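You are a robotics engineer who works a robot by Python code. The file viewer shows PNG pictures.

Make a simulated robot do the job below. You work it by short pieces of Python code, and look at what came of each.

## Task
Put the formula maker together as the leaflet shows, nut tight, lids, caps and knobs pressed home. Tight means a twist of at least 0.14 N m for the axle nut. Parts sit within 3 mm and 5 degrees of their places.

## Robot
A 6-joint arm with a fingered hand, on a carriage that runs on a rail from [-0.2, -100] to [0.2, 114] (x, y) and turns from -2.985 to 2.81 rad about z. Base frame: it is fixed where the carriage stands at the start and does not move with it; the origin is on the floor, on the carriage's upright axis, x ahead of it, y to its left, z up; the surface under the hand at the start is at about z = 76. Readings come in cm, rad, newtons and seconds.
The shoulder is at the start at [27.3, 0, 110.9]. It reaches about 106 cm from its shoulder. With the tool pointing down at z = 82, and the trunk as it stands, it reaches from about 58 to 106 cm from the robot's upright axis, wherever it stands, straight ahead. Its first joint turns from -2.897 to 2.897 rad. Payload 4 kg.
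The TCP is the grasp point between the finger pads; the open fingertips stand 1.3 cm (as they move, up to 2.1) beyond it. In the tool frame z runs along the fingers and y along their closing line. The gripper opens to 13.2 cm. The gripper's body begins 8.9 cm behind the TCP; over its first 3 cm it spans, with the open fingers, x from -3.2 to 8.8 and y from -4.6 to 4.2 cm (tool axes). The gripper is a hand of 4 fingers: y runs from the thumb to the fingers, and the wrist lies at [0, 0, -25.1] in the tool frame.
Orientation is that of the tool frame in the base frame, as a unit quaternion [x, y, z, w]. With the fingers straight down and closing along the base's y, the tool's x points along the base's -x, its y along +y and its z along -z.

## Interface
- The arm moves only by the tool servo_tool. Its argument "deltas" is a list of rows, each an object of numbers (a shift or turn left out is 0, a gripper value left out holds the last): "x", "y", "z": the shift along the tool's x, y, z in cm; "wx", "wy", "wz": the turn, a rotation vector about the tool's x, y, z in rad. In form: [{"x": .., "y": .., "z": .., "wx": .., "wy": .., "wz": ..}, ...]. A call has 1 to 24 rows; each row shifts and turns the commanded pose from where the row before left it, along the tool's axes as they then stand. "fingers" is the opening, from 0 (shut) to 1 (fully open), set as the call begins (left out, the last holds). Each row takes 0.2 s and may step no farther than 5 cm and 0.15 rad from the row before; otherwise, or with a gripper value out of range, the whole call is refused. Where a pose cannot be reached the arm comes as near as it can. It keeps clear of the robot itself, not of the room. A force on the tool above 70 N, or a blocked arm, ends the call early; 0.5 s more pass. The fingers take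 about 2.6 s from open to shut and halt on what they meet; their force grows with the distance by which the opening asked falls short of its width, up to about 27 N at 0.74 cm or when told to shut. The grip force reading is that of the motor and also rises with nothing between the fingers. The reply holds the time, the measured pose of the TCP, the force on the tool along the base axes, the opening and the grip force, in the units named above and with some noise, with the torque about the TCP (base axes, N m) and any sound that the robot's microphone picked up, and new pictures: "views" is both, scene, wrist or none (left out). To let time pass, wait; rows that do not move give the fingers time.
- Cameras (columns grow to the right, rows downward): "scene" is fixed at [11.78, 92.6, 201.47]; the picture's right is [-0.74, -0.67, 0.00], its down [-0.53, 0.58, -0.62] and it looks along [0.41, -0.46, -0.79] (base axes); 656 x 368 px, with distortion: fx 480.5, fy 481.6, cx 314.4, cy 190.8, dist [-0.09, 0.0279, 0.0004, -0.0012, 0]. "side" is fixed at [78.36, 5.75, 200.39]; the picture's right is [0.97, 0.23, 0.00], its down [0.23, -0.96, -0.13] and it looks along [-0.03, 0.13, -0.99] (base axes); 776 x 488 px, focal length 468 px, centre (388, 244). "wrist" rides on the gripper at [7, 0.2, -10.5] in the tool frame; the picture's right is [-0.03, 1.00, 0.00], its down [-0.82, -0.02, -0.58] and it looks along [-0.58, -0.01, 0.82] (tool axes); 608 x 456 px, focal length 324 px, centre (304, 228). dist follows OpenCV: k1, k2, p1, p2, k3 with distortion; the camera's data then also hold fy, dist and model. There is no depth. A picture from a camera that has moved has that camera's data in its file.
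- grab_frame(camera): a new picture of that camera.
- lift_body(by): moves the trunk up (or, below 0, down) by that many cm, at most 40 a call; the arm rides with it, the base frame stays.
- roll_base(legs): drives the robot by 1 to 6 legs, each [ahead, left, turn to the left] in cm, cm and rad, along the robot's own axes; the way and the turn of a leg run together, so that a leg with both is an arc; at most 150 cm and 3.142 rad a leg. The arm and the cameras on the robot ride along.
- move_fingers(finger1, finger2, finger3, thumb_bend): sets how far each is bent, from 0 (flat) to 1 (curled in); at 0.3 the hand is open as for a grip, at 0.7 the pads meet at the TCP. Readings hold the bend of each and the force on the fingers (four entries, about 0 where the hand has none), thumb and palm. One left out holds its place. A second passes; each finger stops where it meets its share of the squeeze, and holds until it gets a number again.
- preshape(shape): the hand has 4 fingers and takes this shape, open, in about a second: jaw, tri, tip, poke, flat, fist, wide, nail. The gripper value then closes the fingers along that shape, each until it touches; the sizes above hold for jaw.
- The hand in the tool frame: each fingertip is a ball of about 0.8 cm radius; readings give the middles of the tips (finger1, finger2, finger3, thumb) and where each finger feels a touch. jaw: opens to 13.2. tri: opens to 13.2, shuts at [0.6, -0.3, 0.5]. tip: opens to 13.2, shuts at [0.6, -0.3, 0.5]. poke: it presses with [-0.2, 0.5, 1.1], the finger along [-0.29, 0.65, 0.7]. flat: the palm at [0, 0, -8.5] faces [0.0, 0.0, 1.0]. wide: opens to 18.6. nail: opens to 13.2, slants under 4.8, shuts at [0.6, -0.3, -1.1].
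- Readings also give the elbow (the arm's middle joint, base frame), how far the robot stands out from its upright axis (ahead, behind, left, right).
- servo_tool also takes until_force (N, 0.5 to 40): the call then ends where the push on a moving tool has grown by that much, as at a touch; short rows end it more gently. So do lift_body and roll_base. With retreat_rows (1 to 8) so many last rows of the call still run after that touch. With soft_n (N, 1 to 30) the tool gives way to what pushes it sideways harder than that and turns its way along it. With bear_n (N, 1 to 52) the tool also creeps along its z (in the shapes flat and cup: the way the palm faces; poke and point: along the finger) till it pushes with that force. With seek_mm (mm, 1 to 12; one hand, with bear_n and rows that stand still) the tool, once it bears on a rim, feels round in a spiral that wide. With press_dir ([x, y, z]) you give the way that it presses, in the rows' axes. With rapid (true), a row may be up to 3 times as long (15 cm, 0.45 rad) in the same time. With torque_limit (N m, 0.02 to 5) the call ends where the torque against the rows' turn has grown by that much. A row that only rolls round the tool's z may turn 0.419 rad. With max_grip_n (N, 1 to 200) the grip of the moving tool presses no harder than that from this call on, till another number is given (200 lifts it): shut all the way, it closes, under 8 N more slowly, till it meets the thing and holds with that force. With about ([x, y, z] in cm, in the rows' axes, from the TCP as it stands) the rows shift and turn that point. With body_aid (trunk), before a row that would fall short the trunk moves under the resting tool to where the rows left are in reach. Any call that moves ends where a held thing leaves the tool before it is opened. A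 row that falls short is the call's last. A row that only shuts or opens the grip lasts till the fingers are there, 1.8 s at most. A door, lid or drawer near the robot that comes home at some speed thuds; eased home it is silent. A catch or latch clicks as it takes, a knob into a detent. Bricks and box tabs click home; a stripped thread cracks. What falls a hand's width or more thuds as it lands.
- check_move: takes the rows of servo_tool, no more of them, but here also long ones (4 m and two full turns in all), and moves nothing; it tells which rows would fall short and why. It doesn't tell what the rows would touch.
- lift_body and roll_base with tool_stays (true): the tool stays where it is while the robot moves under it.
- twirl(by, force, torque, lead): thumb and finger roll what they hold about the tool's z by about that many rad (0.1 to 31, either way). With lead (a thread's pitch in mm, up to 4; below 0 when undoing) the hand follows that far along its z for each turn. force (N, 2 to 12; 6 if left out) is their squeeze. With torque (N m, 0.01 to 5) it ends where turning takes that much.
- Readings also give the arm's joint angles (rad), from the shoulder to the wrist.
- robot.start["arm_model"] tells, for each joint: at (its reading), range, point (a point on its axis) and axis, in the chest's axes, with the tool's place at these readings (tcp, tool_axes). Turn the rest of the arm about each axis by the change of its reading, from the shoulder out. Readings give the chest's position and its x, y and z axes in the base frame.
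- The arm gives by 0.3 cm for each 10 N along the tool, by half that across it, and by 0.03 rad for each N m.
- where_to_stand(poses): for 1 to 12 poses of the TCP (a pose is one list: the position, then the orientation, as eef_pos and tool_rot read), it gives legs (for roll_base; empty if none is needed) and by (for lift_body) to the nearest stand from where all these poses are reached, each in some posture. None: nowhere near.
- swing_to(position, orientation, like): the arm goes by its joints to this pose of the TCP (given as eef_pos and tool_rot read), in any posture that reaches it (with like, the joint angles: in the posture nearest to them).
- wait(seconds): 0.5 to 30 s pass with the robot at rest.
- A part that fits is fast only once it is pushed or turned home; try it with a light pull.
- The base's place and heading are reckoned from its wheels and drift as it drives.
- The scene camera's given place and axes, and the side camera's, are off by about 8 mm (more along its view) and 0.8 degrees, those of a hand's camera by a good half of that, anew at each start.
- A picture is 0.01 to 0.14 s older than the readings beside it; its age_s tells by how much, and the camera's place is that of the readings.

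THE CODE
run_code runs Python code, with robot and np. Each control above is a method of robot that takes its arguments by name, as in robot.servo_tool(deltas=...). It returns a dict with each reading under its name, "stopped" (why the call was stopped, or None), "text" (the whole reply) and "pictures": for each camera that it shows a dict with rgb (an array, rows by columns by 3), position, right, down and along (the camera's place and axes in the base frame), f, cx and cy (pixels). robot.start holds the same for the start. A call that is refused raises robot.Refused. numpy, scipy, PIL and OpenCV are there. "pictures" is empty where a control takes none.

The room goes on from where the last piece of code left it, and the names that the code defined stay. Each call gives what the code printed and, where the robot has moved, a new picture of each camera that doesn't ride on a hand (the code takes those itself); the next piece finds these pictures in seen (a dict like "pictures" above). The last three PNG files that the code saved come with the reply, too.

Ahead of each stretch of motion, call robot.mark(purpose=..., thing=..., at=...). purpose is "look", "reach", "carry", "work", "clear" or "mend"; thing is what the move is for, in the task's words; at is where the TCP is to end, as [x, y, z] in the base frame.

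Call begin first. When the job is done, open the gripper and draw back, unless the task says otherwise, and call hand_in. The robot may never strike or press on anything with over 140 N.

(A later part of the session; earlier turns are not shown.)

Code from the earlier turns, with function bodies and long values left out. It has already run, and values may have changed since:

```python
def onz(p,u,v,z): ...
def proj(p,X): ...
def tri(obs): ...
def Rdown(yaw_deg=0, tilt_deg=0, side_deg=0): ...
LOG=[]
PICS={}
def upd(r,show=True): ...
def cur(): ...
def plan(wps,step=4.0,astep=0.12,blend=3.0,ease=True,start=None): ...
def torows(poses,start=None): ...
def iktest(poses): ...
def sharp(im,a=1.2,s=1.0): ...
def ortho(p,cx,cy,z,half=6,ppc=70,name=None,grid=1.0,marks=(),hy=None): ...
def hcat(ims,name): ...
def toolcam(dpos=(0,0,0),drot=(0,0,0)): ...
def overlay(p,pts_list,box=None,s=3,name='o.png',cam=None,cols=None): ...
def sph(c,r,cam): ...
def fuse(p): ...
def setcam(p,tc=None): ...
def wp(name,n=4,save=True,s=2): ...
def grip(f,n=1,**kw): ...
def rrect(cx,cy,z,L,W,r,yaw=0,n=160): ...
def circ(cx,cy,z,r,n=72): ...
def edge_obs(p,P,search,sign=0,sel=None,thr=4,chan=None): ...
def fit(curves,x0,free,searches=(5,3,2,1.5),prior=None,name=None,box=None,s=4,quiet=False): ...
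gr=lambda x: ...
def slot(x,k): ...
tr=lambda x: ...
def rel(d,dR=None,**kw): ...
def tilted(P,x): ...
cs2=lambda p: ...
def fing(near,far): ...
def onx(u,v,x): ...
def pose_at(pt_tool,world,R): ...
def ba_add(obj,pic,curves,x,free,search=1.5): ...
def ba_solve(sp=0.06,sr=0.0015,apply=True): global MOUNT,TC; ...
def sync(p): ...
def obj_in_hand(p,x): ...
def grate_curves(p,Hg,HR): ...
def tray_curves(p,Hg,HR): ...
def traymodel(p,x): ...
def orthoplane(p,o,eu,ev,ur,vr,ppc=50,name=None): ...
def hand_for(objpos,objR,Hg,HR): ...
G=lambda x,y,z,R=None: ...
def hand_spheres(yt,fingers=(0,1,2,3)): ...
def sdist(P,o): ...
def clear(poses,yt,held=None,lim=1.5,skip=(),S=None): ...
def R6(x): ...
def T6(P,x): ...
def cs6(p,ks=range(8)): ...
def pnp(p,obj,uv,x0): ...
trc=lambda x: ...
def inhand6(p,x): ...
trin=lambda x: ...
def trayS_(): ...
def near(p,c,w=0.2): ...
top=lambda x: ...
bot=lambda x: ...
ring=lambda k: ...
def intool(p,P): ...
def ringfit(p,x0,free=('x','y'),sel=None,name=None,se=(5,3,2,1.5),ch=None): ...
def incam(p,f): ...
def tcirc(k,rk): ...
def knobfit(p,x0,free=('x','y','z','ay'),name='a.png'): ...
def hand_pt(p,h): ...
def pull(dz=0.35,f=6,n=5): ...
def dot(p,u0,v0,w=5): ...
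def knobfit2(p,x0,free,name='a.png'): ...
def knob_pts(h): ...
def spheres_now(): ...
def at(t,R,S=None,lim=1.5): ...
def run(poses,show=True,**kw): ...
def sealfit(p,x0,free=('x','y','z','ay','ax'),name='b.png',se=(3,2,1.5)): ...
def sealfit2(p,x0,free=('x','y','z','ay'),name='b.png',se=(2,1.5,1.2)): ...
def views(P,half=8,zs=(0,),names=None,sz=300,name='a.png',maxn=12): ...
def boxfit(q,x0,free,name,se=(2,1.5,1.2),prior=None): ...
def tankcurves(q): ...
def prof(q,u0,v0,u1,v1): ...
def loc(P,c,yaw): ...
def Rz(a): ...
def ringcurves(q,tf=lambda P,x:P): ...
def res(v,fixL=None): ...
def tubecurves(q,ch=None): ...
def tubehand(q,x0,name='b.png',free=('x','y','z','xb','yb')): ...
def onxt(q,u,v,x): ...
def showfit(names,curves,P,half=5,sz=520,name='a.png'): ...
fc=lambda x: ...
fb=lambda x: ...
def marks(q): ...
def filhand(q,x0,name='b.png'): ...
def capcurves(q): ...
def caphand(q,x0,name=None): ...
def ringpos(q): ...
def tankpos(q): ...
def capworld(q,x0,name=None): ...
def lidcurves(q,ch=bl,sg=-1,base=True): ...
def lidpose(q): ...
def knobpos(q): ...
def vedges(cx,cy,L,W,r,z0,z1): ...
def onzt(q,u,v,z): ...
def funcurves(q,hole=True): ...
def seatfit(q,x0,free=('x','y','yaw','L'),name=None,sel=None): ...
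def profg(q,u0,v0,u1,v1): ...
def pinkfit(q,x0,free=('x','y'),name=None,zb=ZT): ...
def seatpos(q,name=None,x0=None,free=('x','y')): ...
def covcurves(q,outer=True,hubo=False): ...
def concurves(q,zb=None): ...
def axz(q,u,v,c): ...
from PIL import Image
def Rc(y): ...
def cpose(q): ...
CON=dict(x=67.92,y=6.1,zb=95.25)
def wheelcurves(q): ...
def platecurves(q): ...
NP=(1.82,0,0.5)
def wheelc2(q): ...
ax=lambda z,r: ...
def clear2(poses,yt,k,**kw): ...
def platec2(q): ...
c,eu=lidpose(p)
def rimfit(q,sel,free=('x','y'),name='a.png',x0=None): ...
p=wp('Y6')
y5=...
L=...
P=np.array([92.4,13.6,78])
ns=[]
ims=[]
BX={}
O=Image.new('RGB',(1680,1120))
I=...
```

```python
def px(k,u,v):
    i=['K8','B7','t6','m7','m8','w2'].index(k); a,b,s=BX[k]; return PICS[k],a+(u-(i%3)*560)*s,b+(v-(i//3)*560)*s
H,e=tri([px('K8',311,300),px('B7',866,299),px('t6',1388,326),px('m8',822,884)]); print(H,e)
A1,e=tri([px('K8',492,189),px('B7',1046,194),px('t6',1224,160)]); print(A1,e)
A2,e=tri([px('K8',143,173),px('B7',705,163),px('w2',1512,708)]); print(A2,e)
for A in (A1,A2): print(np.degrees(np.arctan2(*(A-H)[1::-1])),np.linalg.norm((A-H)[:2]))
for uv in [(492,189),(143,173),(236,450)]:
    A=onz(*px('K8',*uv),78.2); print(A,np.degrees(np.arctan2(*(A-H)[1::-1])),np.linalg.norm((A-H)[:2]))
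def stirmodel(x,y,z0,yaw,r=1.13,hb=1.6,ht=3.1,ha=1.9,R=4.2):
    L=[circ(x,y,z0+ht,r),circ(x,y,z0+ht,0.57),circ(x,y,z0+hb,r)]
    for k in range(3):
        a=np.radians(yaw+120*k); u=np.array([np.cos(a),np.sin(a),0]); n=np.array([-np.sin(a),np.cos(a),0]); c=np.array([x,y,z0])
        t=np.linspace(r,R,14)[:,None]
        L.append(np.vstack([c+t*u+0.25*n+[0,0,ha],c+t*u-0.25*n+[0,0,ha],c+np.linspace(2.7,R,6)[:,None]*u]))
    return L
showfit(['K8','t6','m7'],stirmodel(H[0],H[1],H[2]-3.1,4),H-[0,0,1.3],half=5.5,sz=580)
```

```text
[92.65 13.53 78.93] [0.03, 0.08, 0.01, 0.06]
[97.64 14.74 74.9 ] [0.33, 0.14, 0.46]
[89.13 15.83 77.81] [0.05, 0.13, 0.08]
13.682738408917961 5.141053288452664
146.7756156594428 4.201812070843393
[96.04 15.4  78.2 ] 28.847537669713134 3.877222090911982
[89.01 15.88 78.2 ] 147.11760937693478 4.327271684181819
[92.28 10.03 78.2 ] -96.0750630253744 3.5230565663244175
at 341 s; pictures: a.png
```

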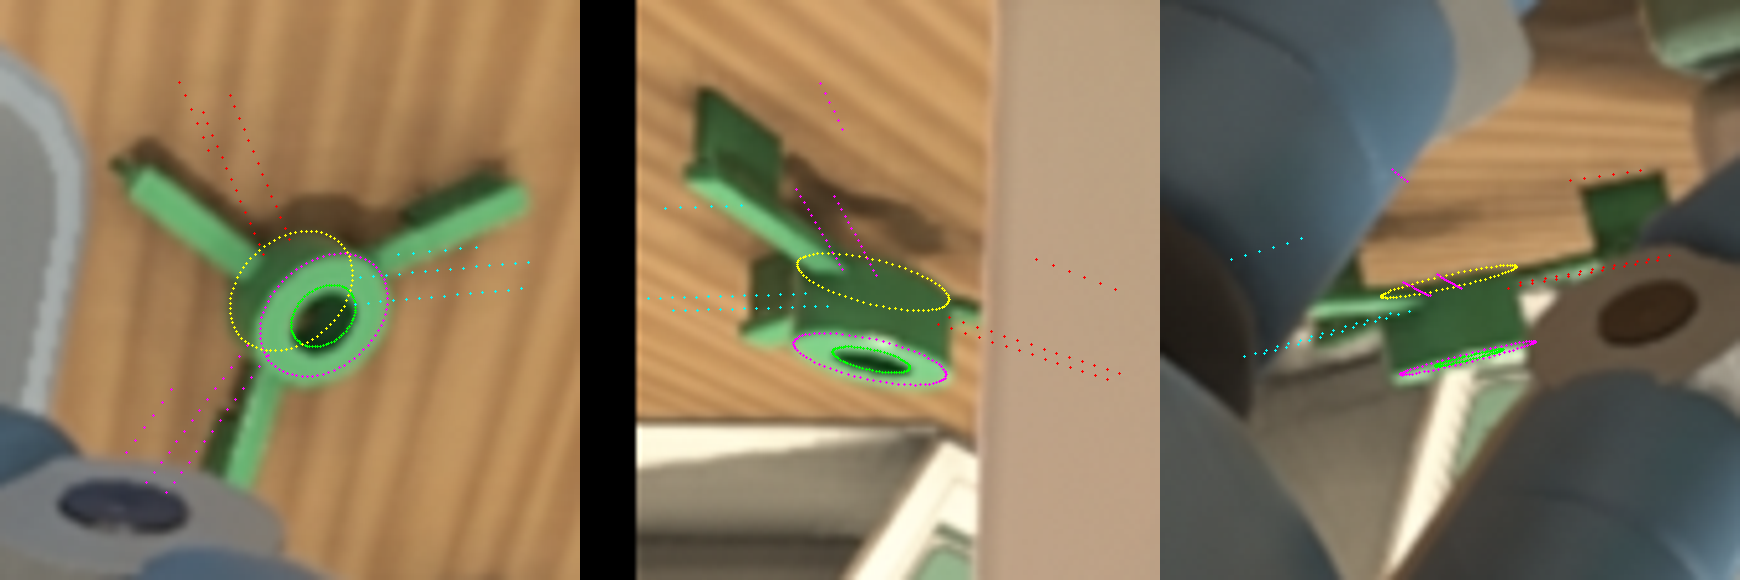

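```python
sync(p); t0,R0=cur()
RS=Rdown(-94,10)
tS,_=pose_at(NP,(H[0],H[1],82.3),RS); print(tS)
poses=plan([(t0+[0,0.05,6.2],R0),((83,7,109),Rdown(-145,4)),(tS+[-0.5,-1,14],Rdown(-108,8)),(tS+[0,0,3.5],RS),(tS,RS)],step=[2.5,4.5,4.5,4,2.5],astep=0.145,blend=[2,7,7,2])
print(np.round([t for t,R in poses[:5]],1))
c=clear2(poses,1.85,2,lim=1.0); assert not c and np.linalg.norm(poses[1][0][:2]-t0[:2])<0.15
robot.mark(purpose='reach',thing='green stirrer',at=[float(tS[0]),float(tS[1]),79.1])
r=run(poses)
p=wp('G1')
```

```text
[92.53 11.83 83.11]
[[ 68.    6.  104.1]
 [ 68.    6.  106.4]
 [ 68.5   6.1 108.6]
 [ 71.4   6.3 109.1]
 [ 74.7   6.5 109. ]]
clearance 14 rows {}
t=345.2 pos=[92.71, 11.8, 83.04] z_ax=[-0.01, -0.176, -0.984] yaw=-94.1 F=[0.2, 0.4, 0.6] T=[0.01, 0.02, 0.02] gap=2.18 grip=0.1 ff=[0.1, 0.0, 0.0, 0.0, 0.0, 0.0]
   | joints allow a turn about the tool's z of: [2.793, -3.142]
at 345 s; pictures: scene, side, G1.png
```

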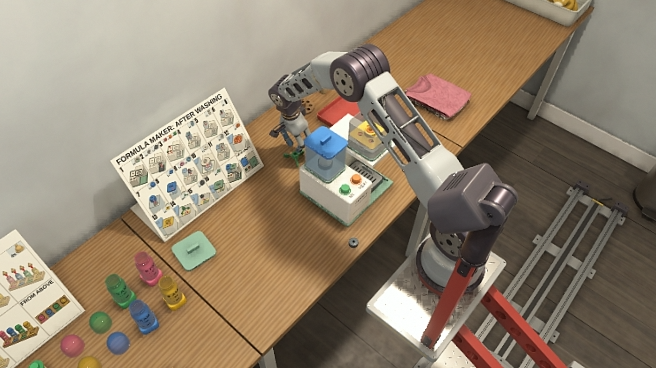

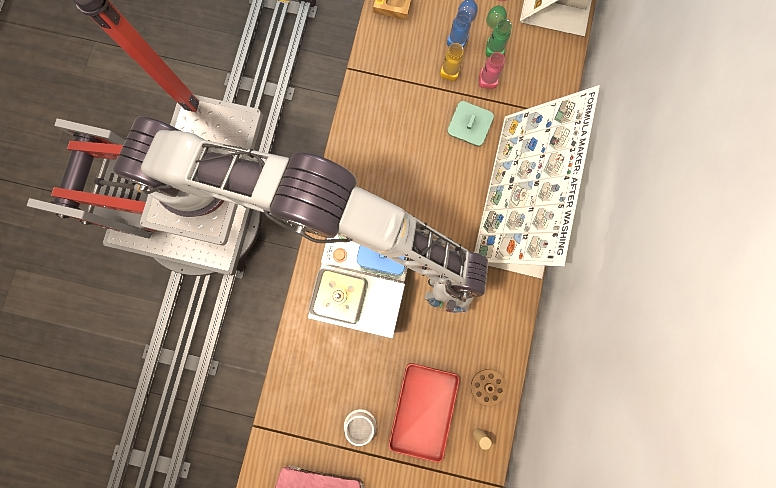

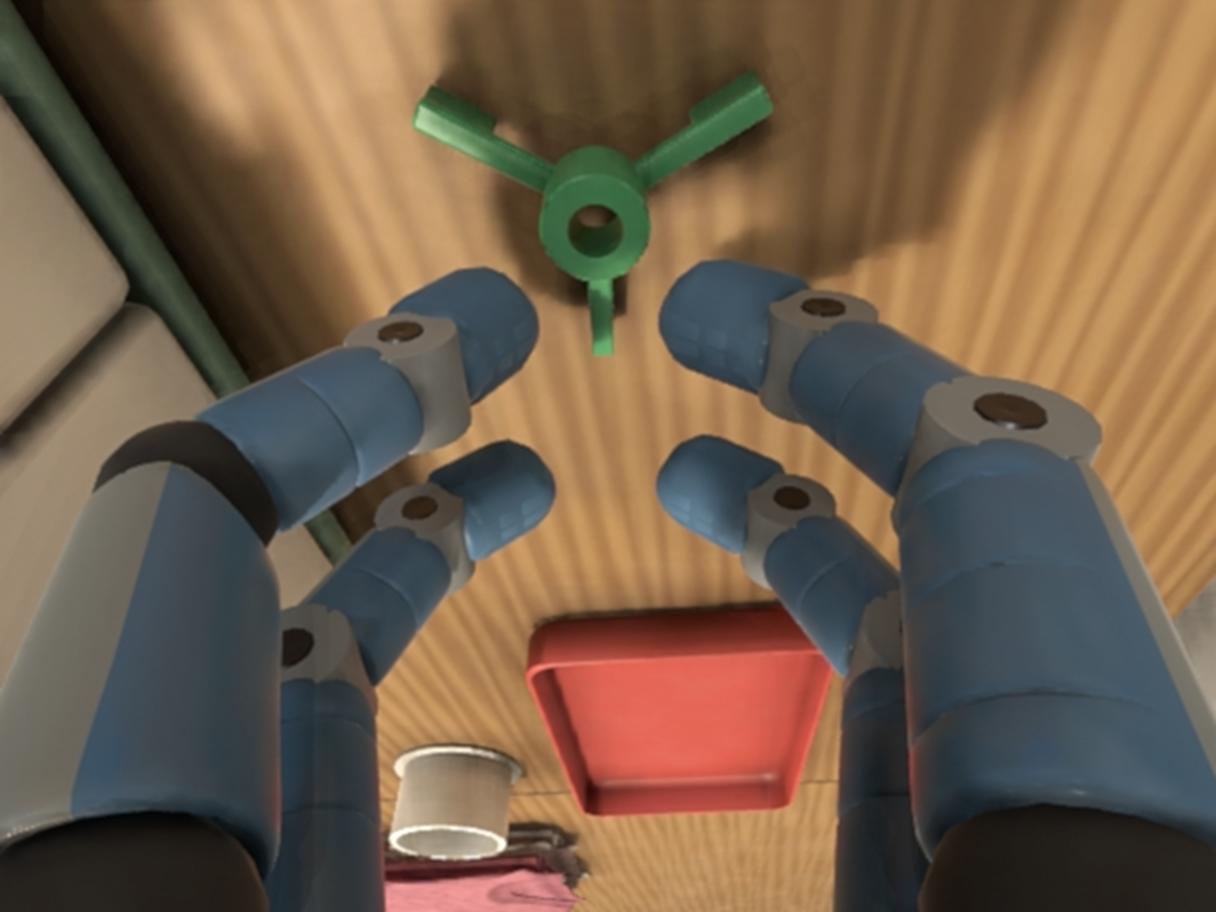

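```python
def stirc(q):
    return [dict(p=q,f=lambda x:circ(x['x'],x['y'],x['zh'],x['r']),sel=near(q,-1,0.0),chan=[-1,1,0],sign=-1,thr=3),
            dict(p=q,f=lambda x:circ(x['x'],x['y'],x['zh'],x['rb']),chan=[0,1,0],sign=1,thr=2,sel=near(q,-1,-0.3)),
            dict(p=q,f=lambda x:circ(x['x'],x['y'],x['zh']-x['h'],x['r']),sel=near(q,1,0.75),chan=[-1,1,0],sign=-1,thr=3)]
g0=dict(x=H[0],y=H[1],zh=78.95,r=1.2,rb=0.58,h=1.5)
g1=fit(stirc(p),g0,['x','y','r','rb','h'],(5,3,2,1.5))
cs=stirc(p)[:1]+sum([stirc(PICS[k])[:2] for k in ['K8','B7','t6']],[])
g2=fit(cs,g1,['x','y','zh','r'],(3,2,1.5))
print(hand_pt(p,NP))
overlay(p,stirmodel(g1['x'],g1['y'],76.25,26,r=g1['r'],hb=g1['zh']-g1['h']-76.25,ht=g1['zh']-76.25,ha=1.5),(195,25,400,190),7,'a.png')
```

```text
{'x': 92.661, 'y': 13.513, 'r': 1.155, 'rb': 0.586, 'h': 1.679} n [32, 43, 16] med 0.08
{'x': 92.625, 'y': 13.496, 'zh': 78.994, 'r': 1.14} n [31, 36, 43, 36, 43, 36, 43] med 0.32
[92.73 13.42 82.27]
at 345 s; pictures: a.png
```

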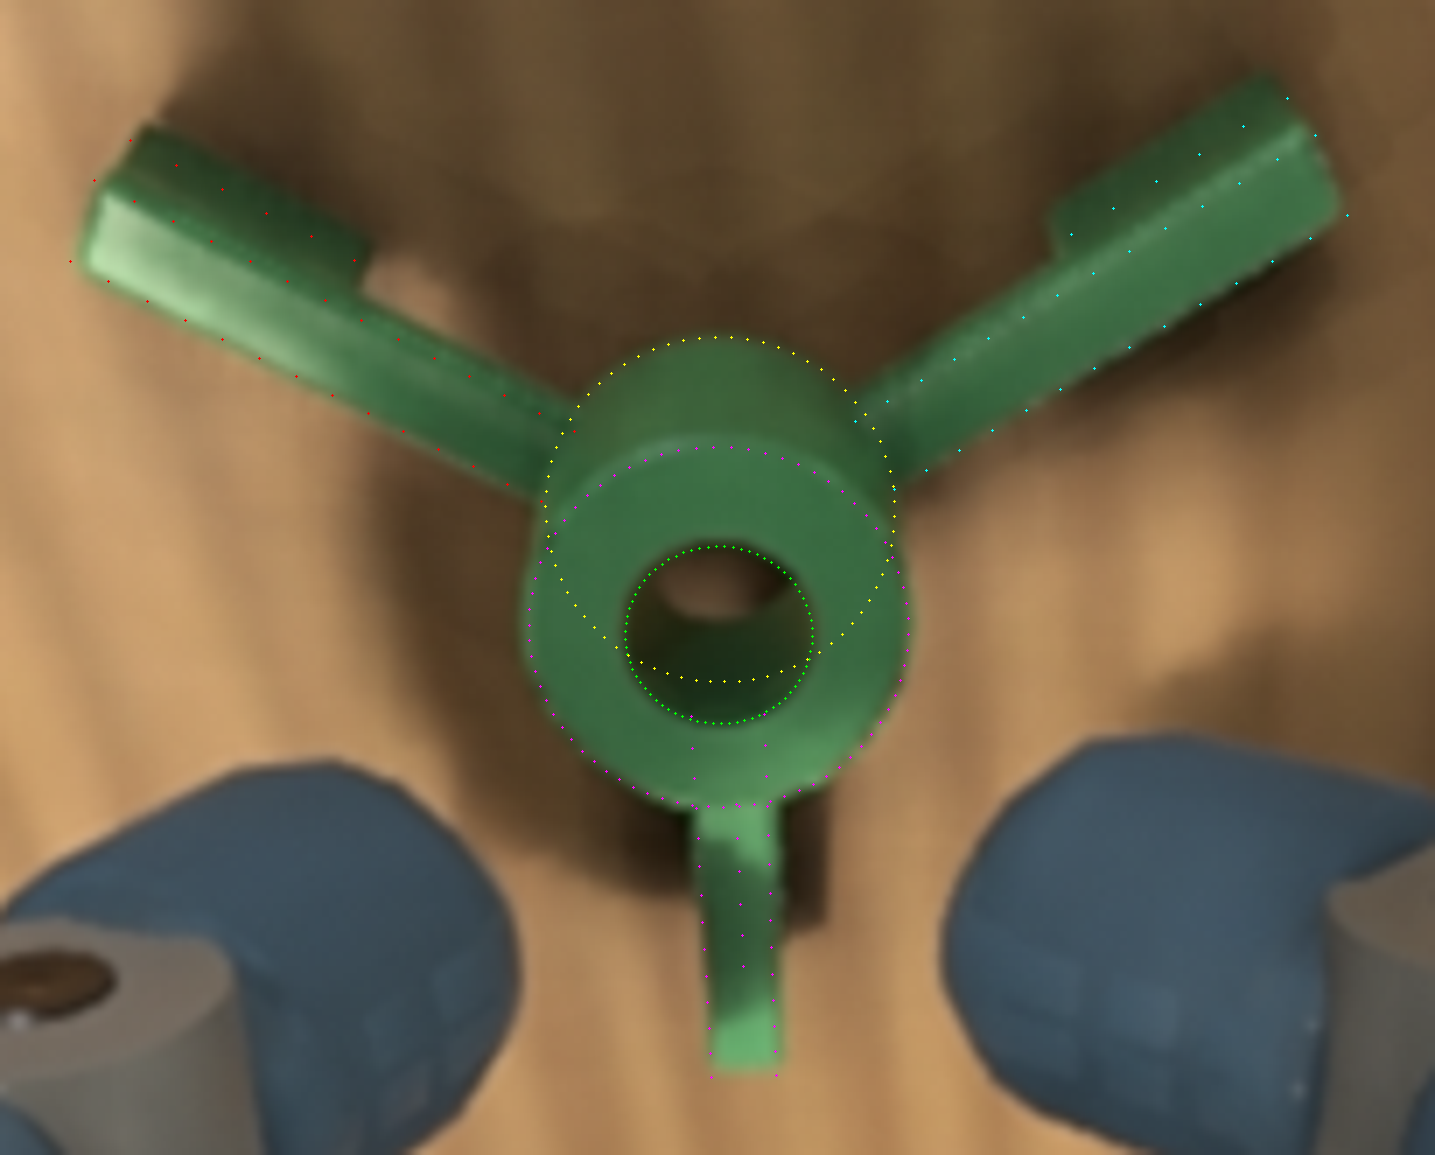

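```python
sync(p)
tS,_=pose_at(NP,(g1['x'],g1['y'],78.4),RS)
poses=plan([(tS+[0,0,2.0],RS),(tS,RS)],step=[1.1,1.0],blend=0.5)
r=run(poses,fingers=0.27)
p=wp('G2',save=False); g3=fit(stirc(p),g1,['x','y'],(4,3,2,1.5),name='a.png'); d=np.array([g3['x'],g3['y'],78.4])-hand_pt(p,NP); print(d,r['fingertips'])
if np.abs(d[:2]).max()<0.17 and abs(d[2])<0.15 and max(r['finger forces'])<1:
    r=grip(0.0,n=6,max_grip_n=7); print(r['fingertips'])
    p=wp('G3'); g3=fit(stirc(p),g3,['x','y'],(4,3,2,1.5),name='a.png'); print(np.array([g3['x'],g3['y'],78.4])-hand_pt(p,NP))
```

```text
t=346.6 pos=[92.68, 11.98, 79.21] z_ax=[-0.01, -0.176, -0.984] yaw=-94.1 F=[0.0, 0.1, -0.3] T=[0.01, -0.03, 0.0] gap=3.6 grip=0.0 ff=[0.0, 0.0, 0.1, 0.1, 0.1, 0.0]
   | joints allow a turn about the tool's z of: [2.793, -3.142]
{'x': 92.66, 'y': 13.505} n [31, 43, 16] med 0.2
[-0.03 -0.07 -0.01] [[1.83, 2.64, 0.46], [-1.81, 2.57, 0.46], [-1.87, -2.5, 0.51], [1.92, -2.57, 0.49]]
t=348.9 pos=[92.67, 11.97, 79.21] z_ax=[-0.01, -0.176, -0.984] yaw=-94.1 F=[0.2, -0.5, 0.7] T=[0.02, 0.01, 0.04] gap=1.5 grip=6.6 ff=[4.9, 0.0, 0.0, 0.0, 4.9, 0.0]
   | mean force: [-0.05, -0.12, 0.12] | touch: [[1.67, 1.14, 0.45], -, -, [1.73, -1.29, 0.43]] | joints allow a turn about the tool's z of: [2.793, -3.142]
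[[1.78, 1.56, 0.52], [-1.8, 0.63, 0.39], [-1.78, -0.65, 0.39], [1.91, -1.9, 0.53]]
{'x': 92.588, 'y': 13.386} n [31, 43, 16] med 0.18
[-0.12 -0.18 -0.05]
at 349 s; pictures: scene, side, G3.png, a.png
```

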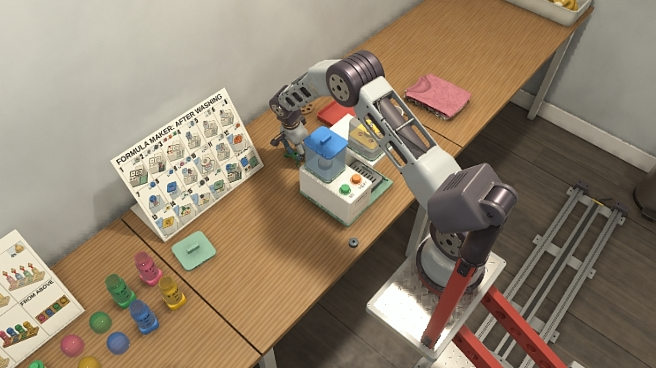

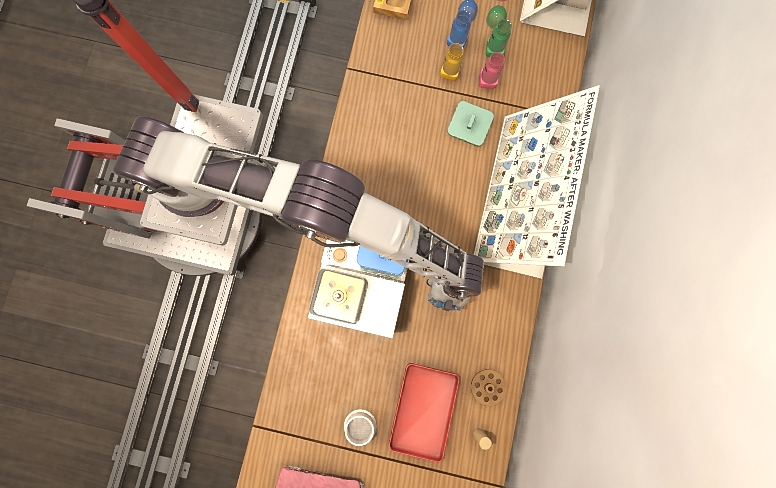

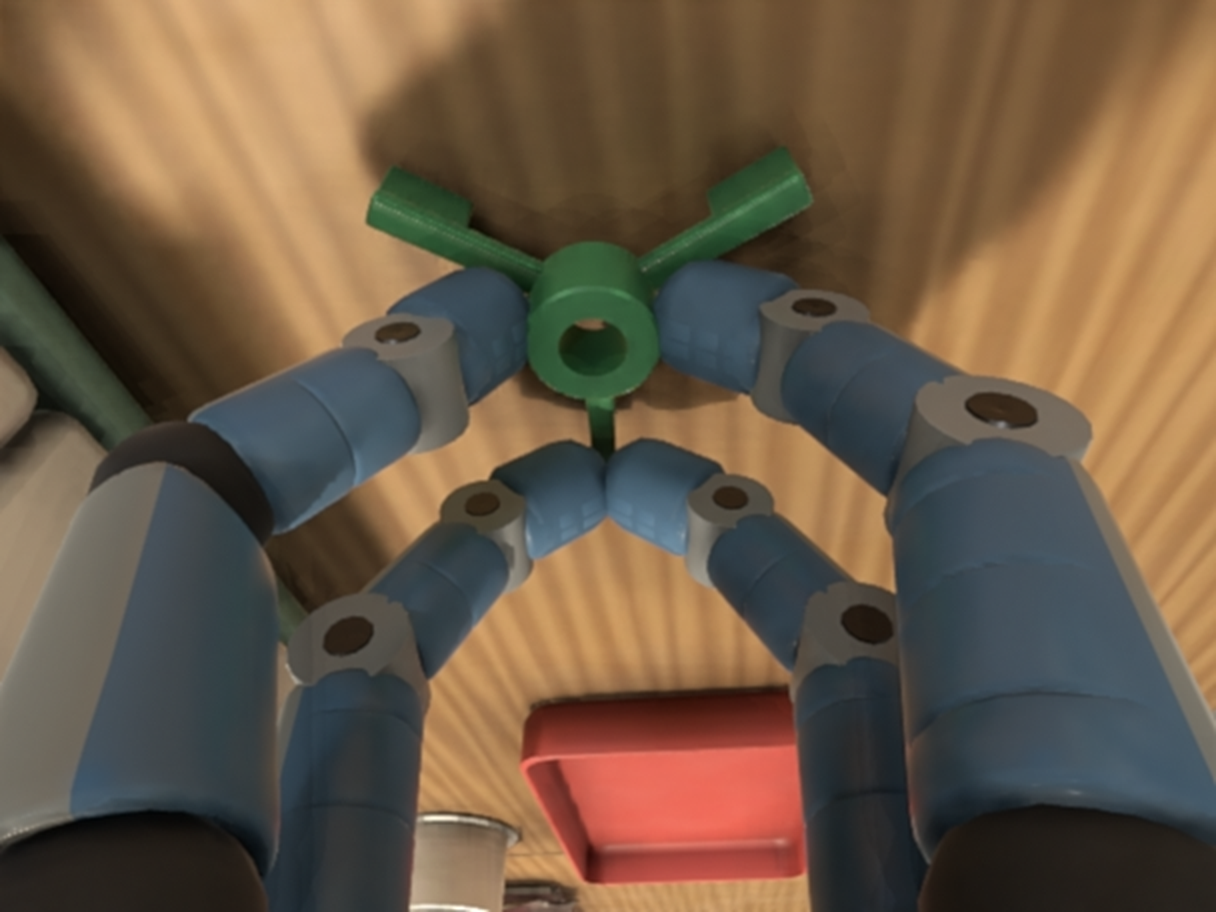

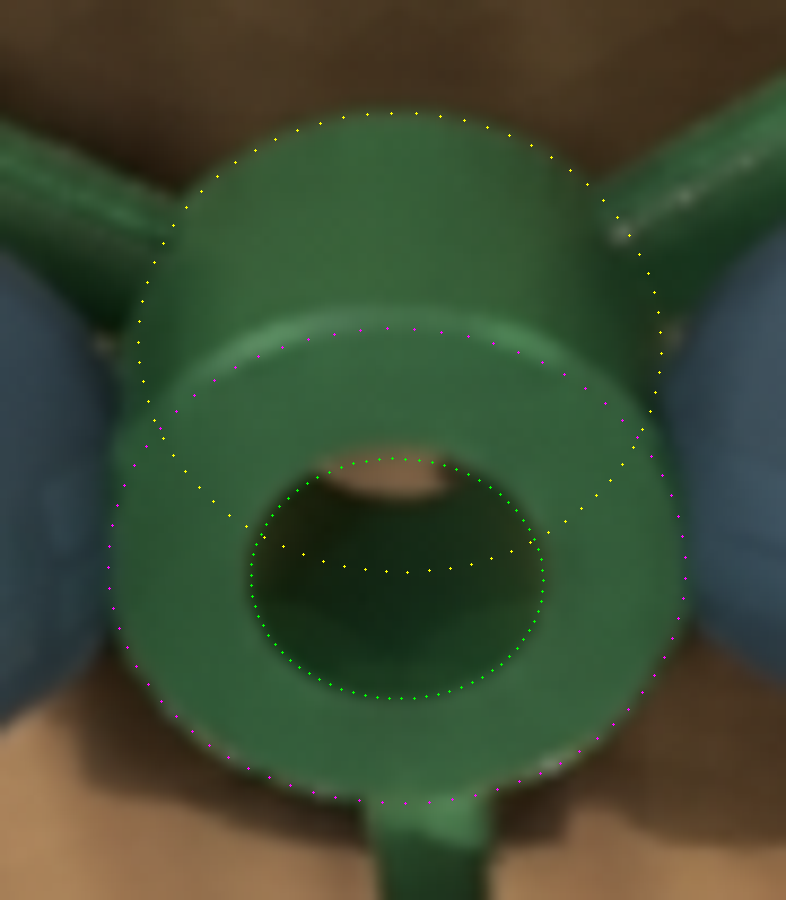

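```python
Hg=intool(p,(g3['x'],g3['y'],g3['zh']-g3['h'])); HR=p['Q'].T@Rz(26); print(Hg)
M=np.vstack([np.array([[np.cos(a)*t,np.sin(a)*t,-0.9] for t in (2.8,4.1)]) for a in np.radians([0,120,240])])
heldG=np.c_[M@HR.T+Hg,np.zeros(6)+0.3]
sync(p); t0,R0=cur()
tH,RH=hand_for((67.95,6.08,106.4),Rz(30),Hg,HR)
poses=plan([(t0+[0,0,4],R0),((90,7.5,103),R0),(tH+[7,0,4.5],RH),(tH,RH)],step=[2,4,4,2.5],blend=[2,9,4])
c=clear2(poses,1.8,0,held=heldG,lim=0.7); assert not c
robot.mark(purpose='carry',thing='green stirrer',at=[float(tH[0]),float(tH[1]),103.6])
r=run(poses)
p=wp('G4'); c,eu=lidpose(p); print(c,eu)
def axlec(x,y): return [circ(x,y,104.25,0.29),circ(x,y,102.75,0.5)]
L=[rrect(CON['x'],CON['y'],104.73,10.05,10.05,1.27,0)]+axlec(CON['x'],CON['y'])+[circ(c[0],c[1],c[2]+g3['h'],1.155),circ(c[0],c[1],c[2],1.155)]
overlay(p,L,(130,0,470,240),4.5,'a.png')
```

```text
[ 1.84 -0.11  1.7 ]
clearance 15 rows {'container': (0.45, 14, [3.4, 2.3, 2.3])}
Traceback (most recent call last):
  File "code230", line 7, in <module>
    c=clear2(poses,1.8,0,held=heldG,lim=0.7); assert not c
                                                     ^^^^^
AssertionError
at 349 s; pictures: none, as the robot has not moved
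```

```python
c=clear2(poses,1.8,0,held=heldG,lim=0.4); assert not c
robot.mark(purpose='carry',thing='green stirrer',at=[float(tH[0]),float(tH[1]),103.6])
r=run(poses)
p=wp('G4'); c,eu=lidpose(p); print(c,eu)
def axlec(x,y): return [circ(x,y,104.25,0.29),circ(x,y,102.75,0.5)]
L=[rrect(CON['x'],CON['y'],104.73,10.05,10.05,1.27,0)]+axlec(CON['x'],CON['y'])+[circ(c[0],c[1],c[2]+g3['h'],1.155),circ(c[0],c[1],c[2],1.155)]
overlay(p,L,(130,0,470,240),4.5,'a.png')
```

```text
clearance 15 rows {}
t=352.6 pos=[68.15, 4.46, 108.31] z_ax=[-0.002, -0.173, -0.985] yaw=-90.1 F=[-0.1, 0.5, -0.9] T=[0.02, -0.02, 0.01] gap=1.47 grip=7.4 ff=[5.1, 0.0, 0.0, 0.1, 5.1, 0.1]
   | touch: [[1.72, 1.06, 0.47], -, -, [1.72, -1.3, 0.56]] | joints allow a turn about the tool's z of: [3.142, -2.618]
[ 67.94   5.92 106.35] [ 0.18  0.08 30.  ]
at 353 s; pictures: scene, side, G4.png, a.png
```

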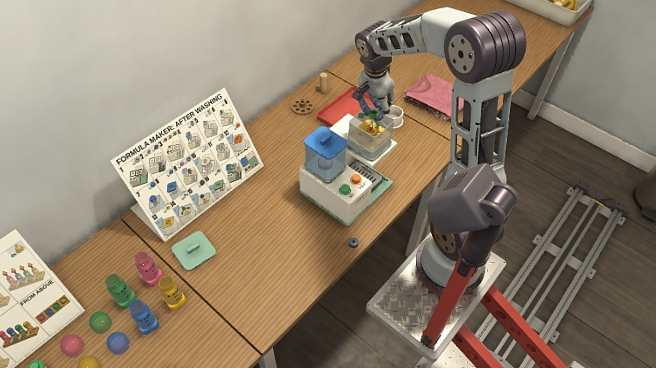

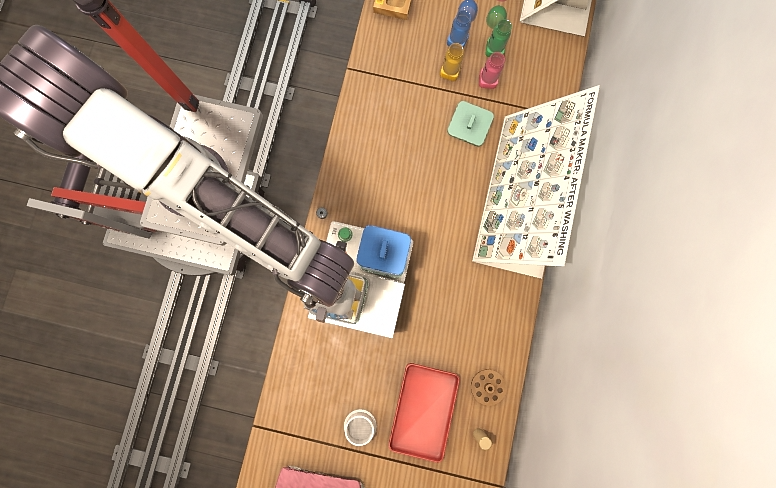

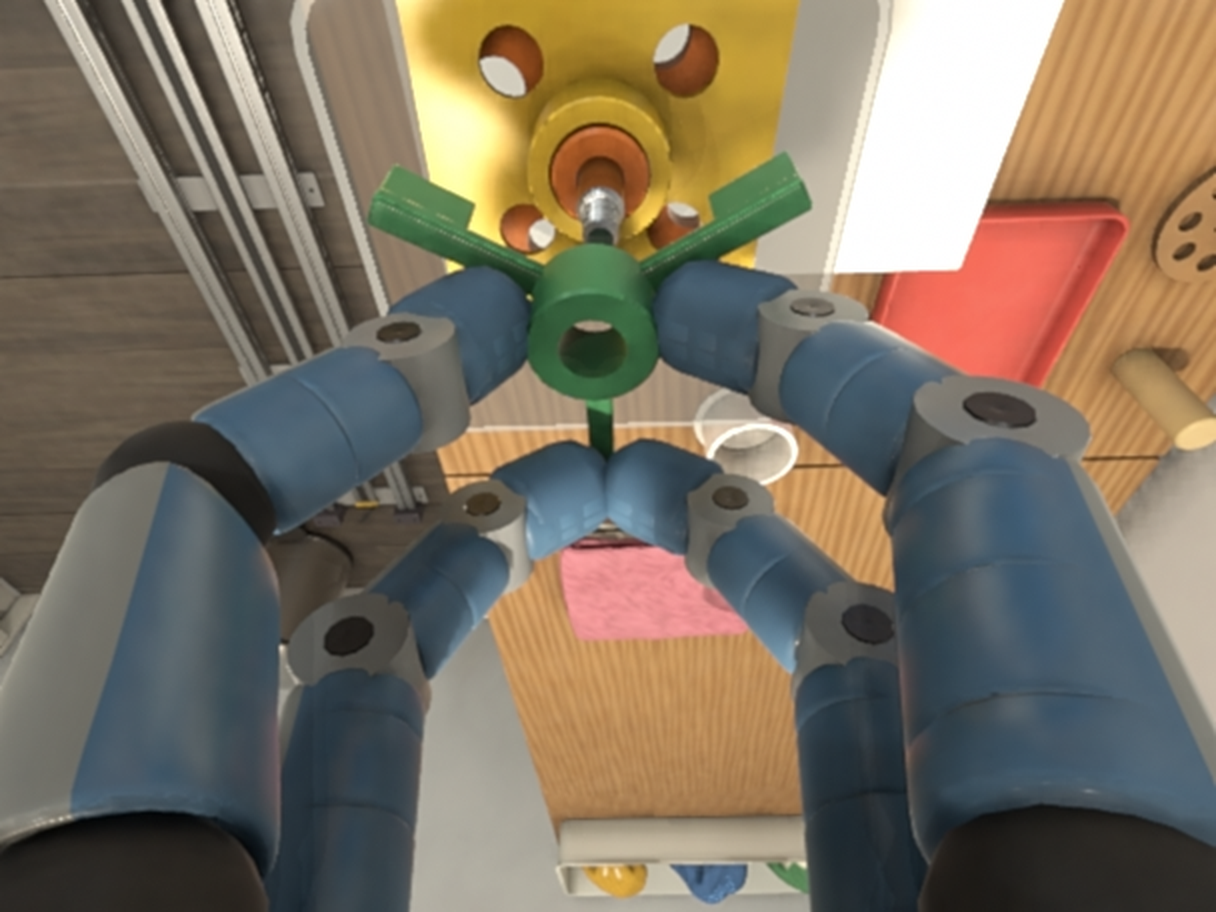

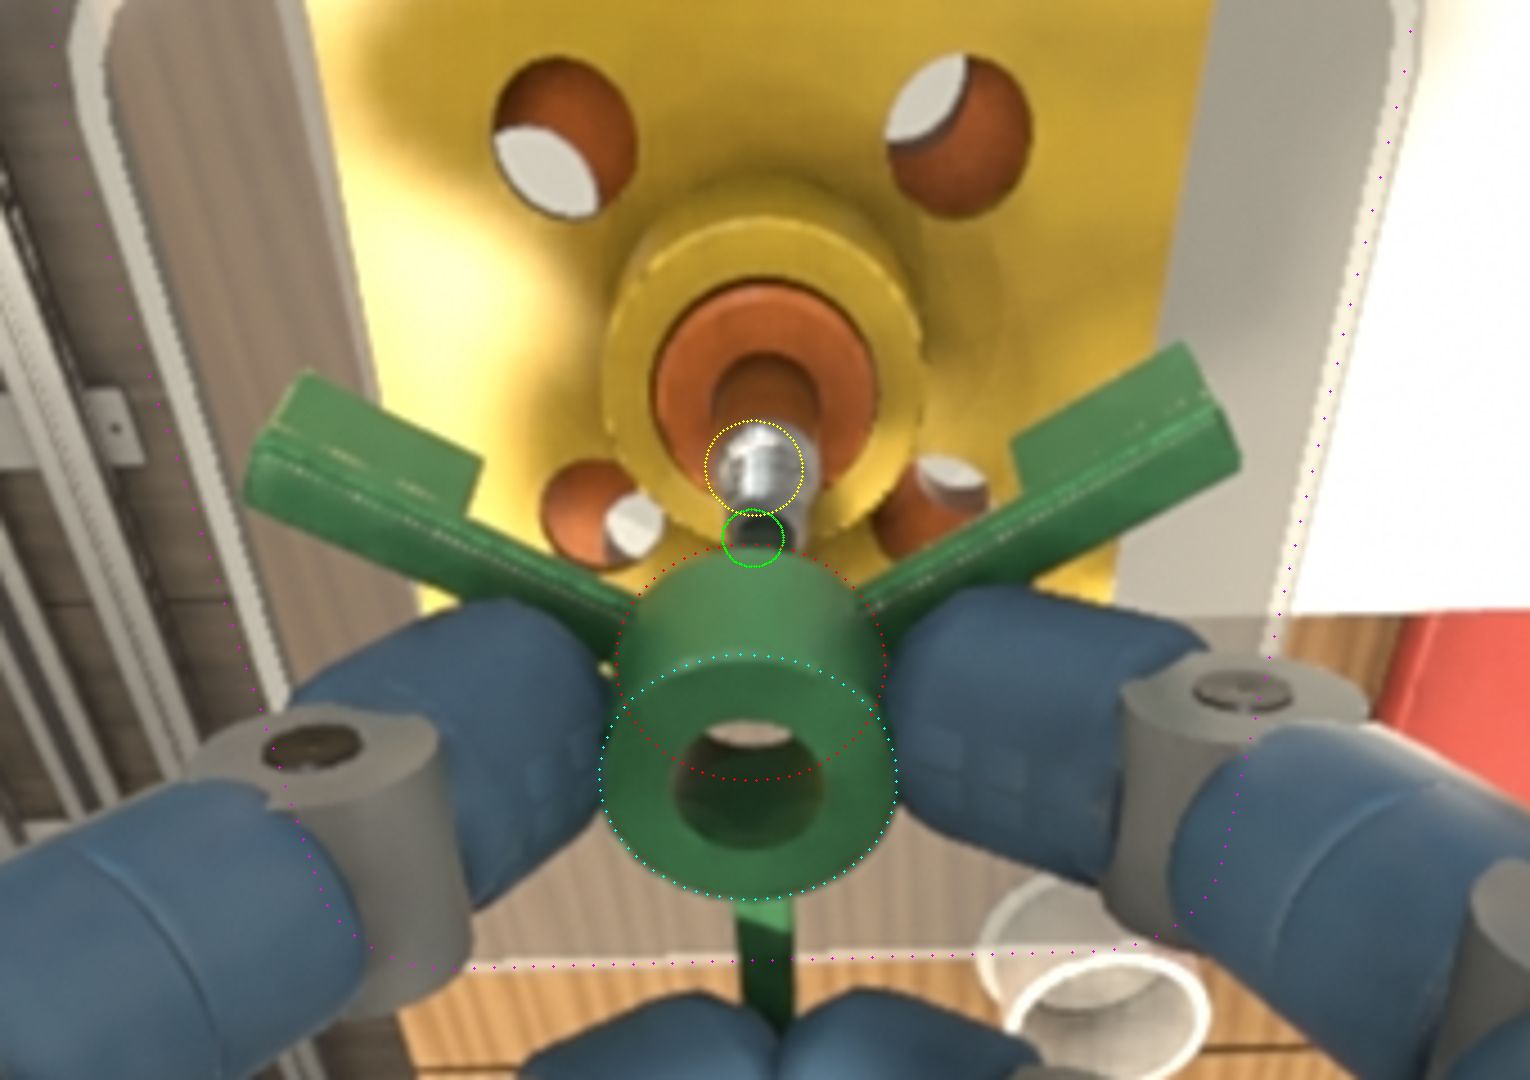

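```python
cc=rimfit(p,lambda P,x:(P[:,1]>5)|((np.abs(P[:,0]-68)<2.6)),name=None)
oh=fit([dict(p=p,f=lambda x:circ(x['x'],x['y'],x['z'],x['r']),chan=[1,-1,0],sign=-1,thr=4,sel=near(p,1,-0.5))],dict(x=68.05,y=6.08,z=101.25,r=1.17),['x','y','r'],(4,3,2,1.5))
L=[rrect(cc['x'],cc['y'],104.73,10.05,10.05,1.27,0)]+axlec(cc['x'],cc['y'])+[circ(oh['x'],oh['y'],101.25,oh['r']),circ(cc['x'],cc['y'],101.25,0.5)]
overlay(p,L,(250,35,350,135),12,'a.png')
B=np.array([(l['bend'][i],abs(l['fingertips'][i][1])) for l in LOG[-60:] if 'bend' in l for i in range(4)]); m=B[:,1]<3.0; print(np.polyfit(B[m,1],B[m,0],1)); print(r['bend'],r['fingertips'])
```

```text
{'x': 68.061, 'y': 6.004} n [45] med 0.1
{'x': 68.065, 'y': 6.139, 'r': 1.19} n [48] med 0.09
[-0.06  0.74]
[0.65, 0.71, 0.71, 0.63] [[1.78, 1.56, 0.52], [-1.8, 0.63, 0.39], [-1.78, -0.65, 0.39], [1.91, -1.9, 0.53]]
at 353 s; pictures: a.png
```

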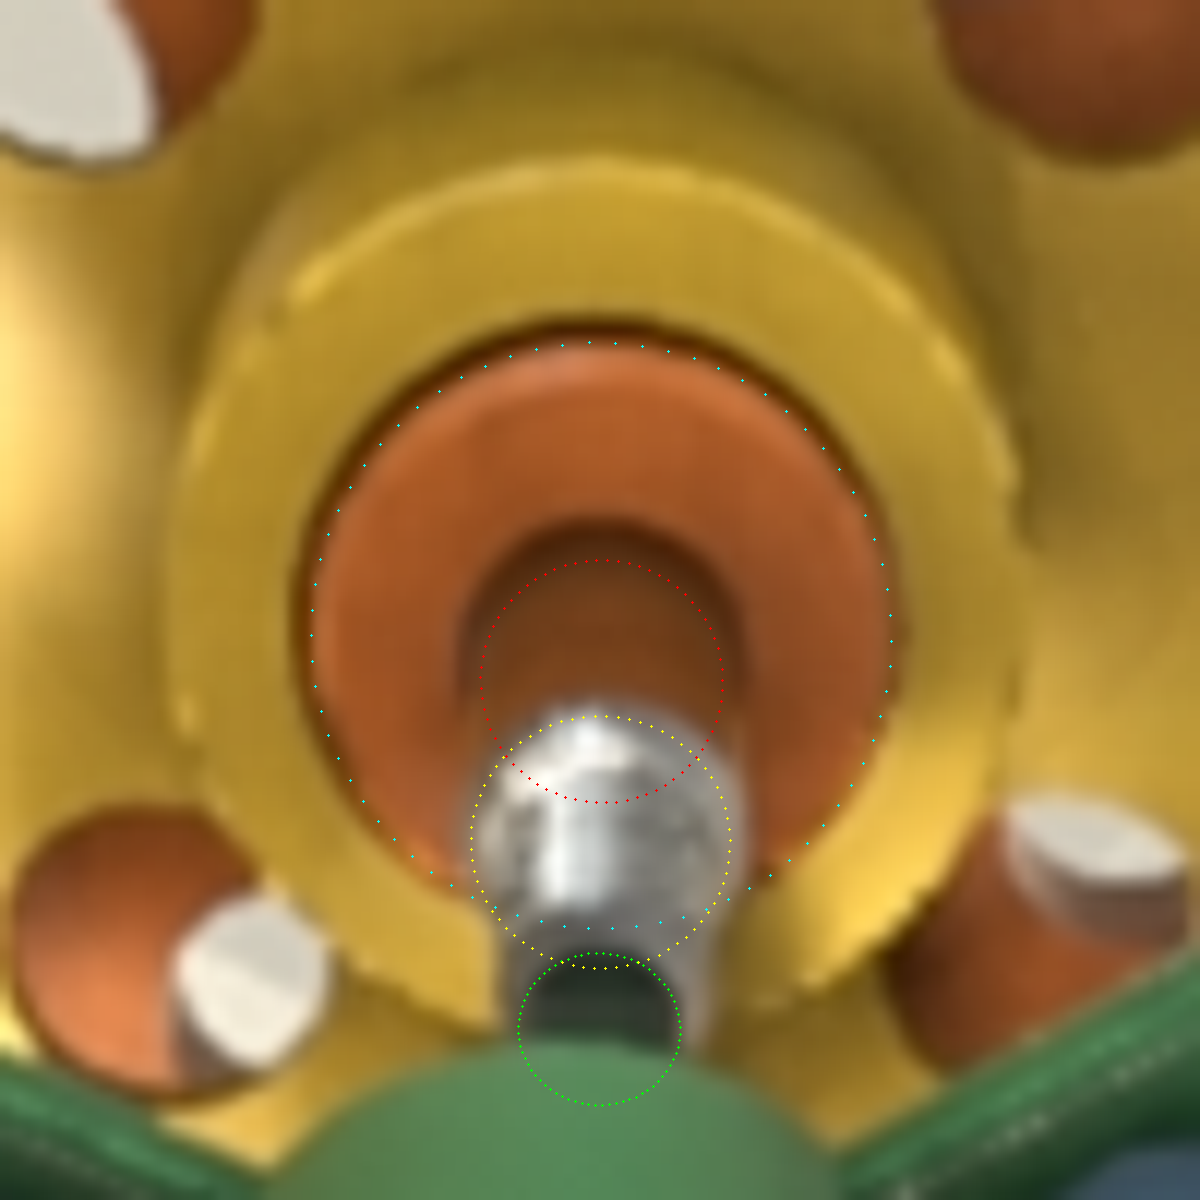

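```python
sync(p)
t1,RH=hand_for((68.06,6.04,104.9),Rz(30),Hg,HR)
poses=[(t1+[0,0,0.7],RH),(t1,RH)]+[(t1-[0,0,d],RH) for d in np.linspace(0.25,3.25,12)]
print(len(poses),poses[-1][0])
r=run(poses,until_force=2.5)
p=wp('G5'); print(lidpose(p),p['T']); print(r['fingertips'])
```

```text
14 [ 68.17   4.53 103.64]
t=356.0 pos=[68.11, 4.41, 103.7] z_ax=[-0.004, -0.173, -0.985] yaw=-90.1 F=[1.3, 0.0, -0.7] T=[-0.02, 0.01, -0.05] gap=1.47 grip=6.5 ff=[5.1, 0.1, 0.0, 0.1, 5.2, 0.0]
   | touch: [[1.77, 1.12, 0.54], -, -, [1.75, -1.28, 0.51]] | joints allow a turn about the tool's z of: [3.142, -2.793]
(array([ 68.01,   5.94, 101.7 ]), array([ 0.21,  0.13, 29.92])) [ 68.12   4.42 103.69]
[[1.78, 1.56, 0.52], [-1.8, 0.63, 0.39], [-1.78, -0.65, 0.39], [1.91, -1.9, 0.53]]
at 356 s; pictures: scene, side, G5.png
```

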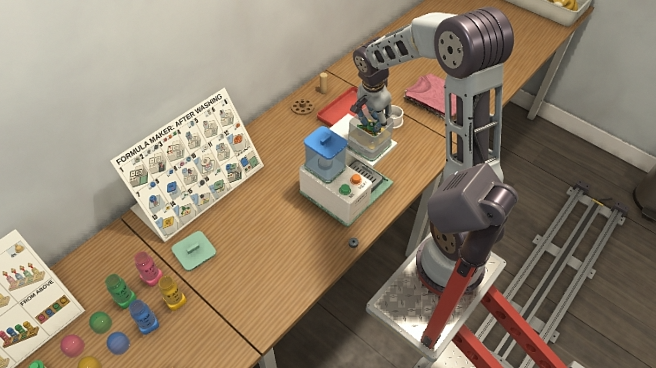

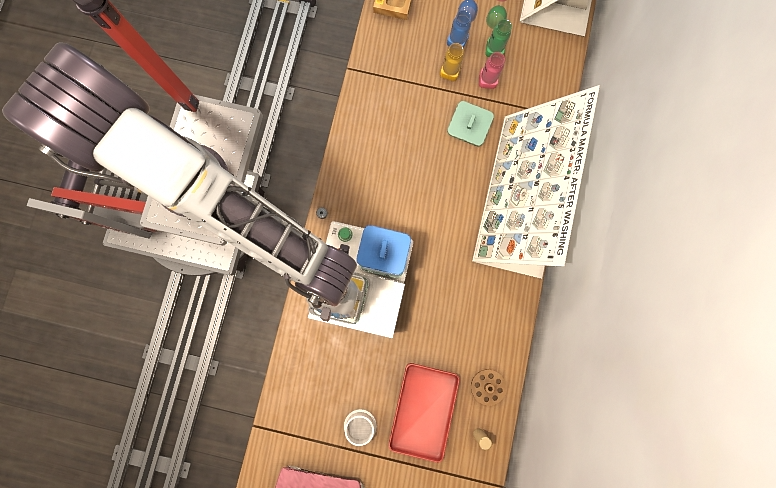

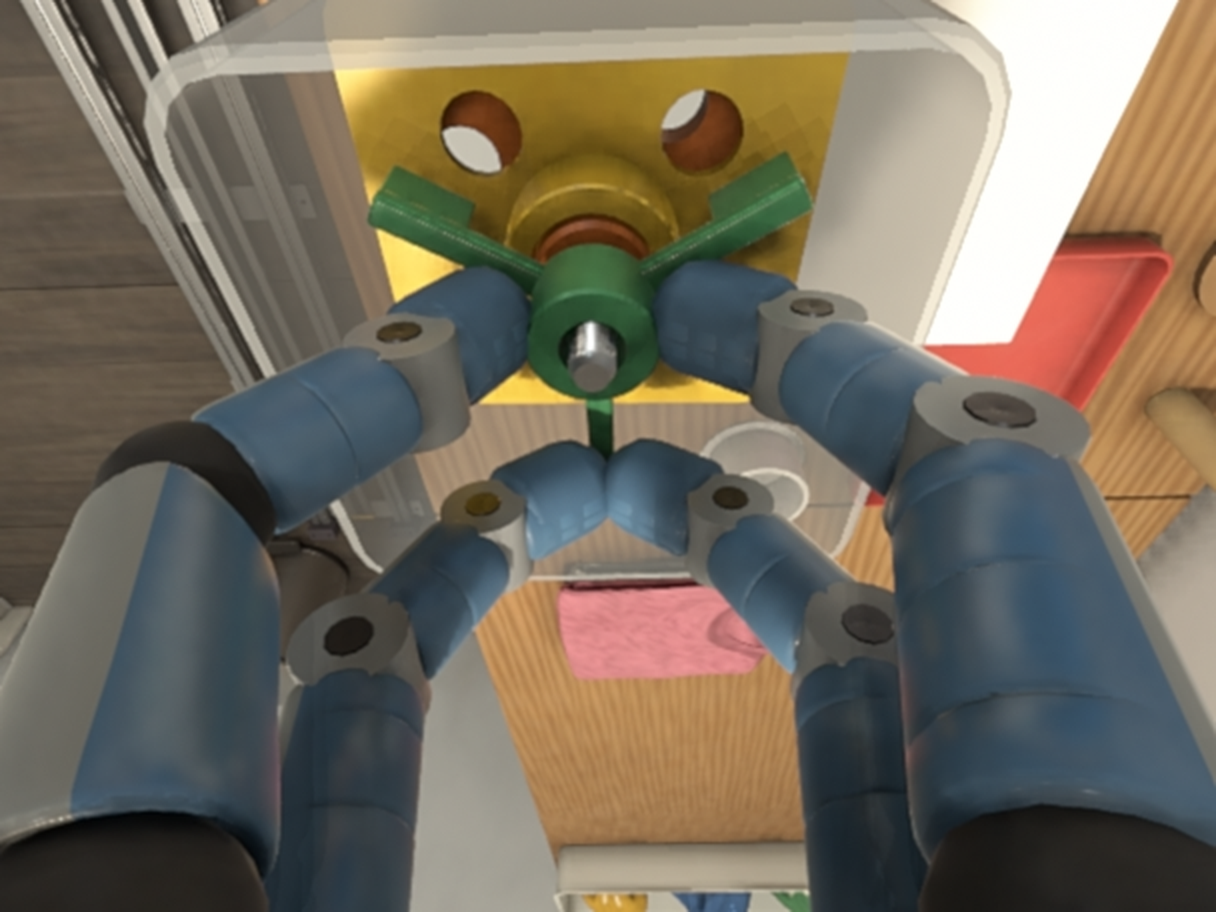

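```python
robot.mark(purpose='clear',thing='green stirrer',at=[68.1,4.4,108.5])
r=robot.move_fingers(finger1=0.627,thumb_bend=0.609); upd(r); print(r['fingertips'],r['bend'])
p=wp('G6')
```

```text
t=357.3 pos=[68.1, 4.4, 103.73] z_ax=[-0.002, -0.173, -0.985] yaw=-90.1 F=[-0.9, 0.6, -0.4] T=[-0.01, -0.01, 0.05] gap=3.18 grip=0.6 ff=[1.0, 0.0, 0.0, 0.0, 0.0, 0.0]
   | mean force: [-0.55, 0.11, -0.1] | touch: [[1.9, 4.75, -1.33], -, -, -]
[[1.74, 2.31, 0.44], [-1.8, 0.63, 0.39], [-1.78, -0.65, 0.39], [1.87, -2.43, 0.47]] [0.61, 0.71, 0.71, 0.6]
at 357 s; pictures: scene, side, G6.png
```

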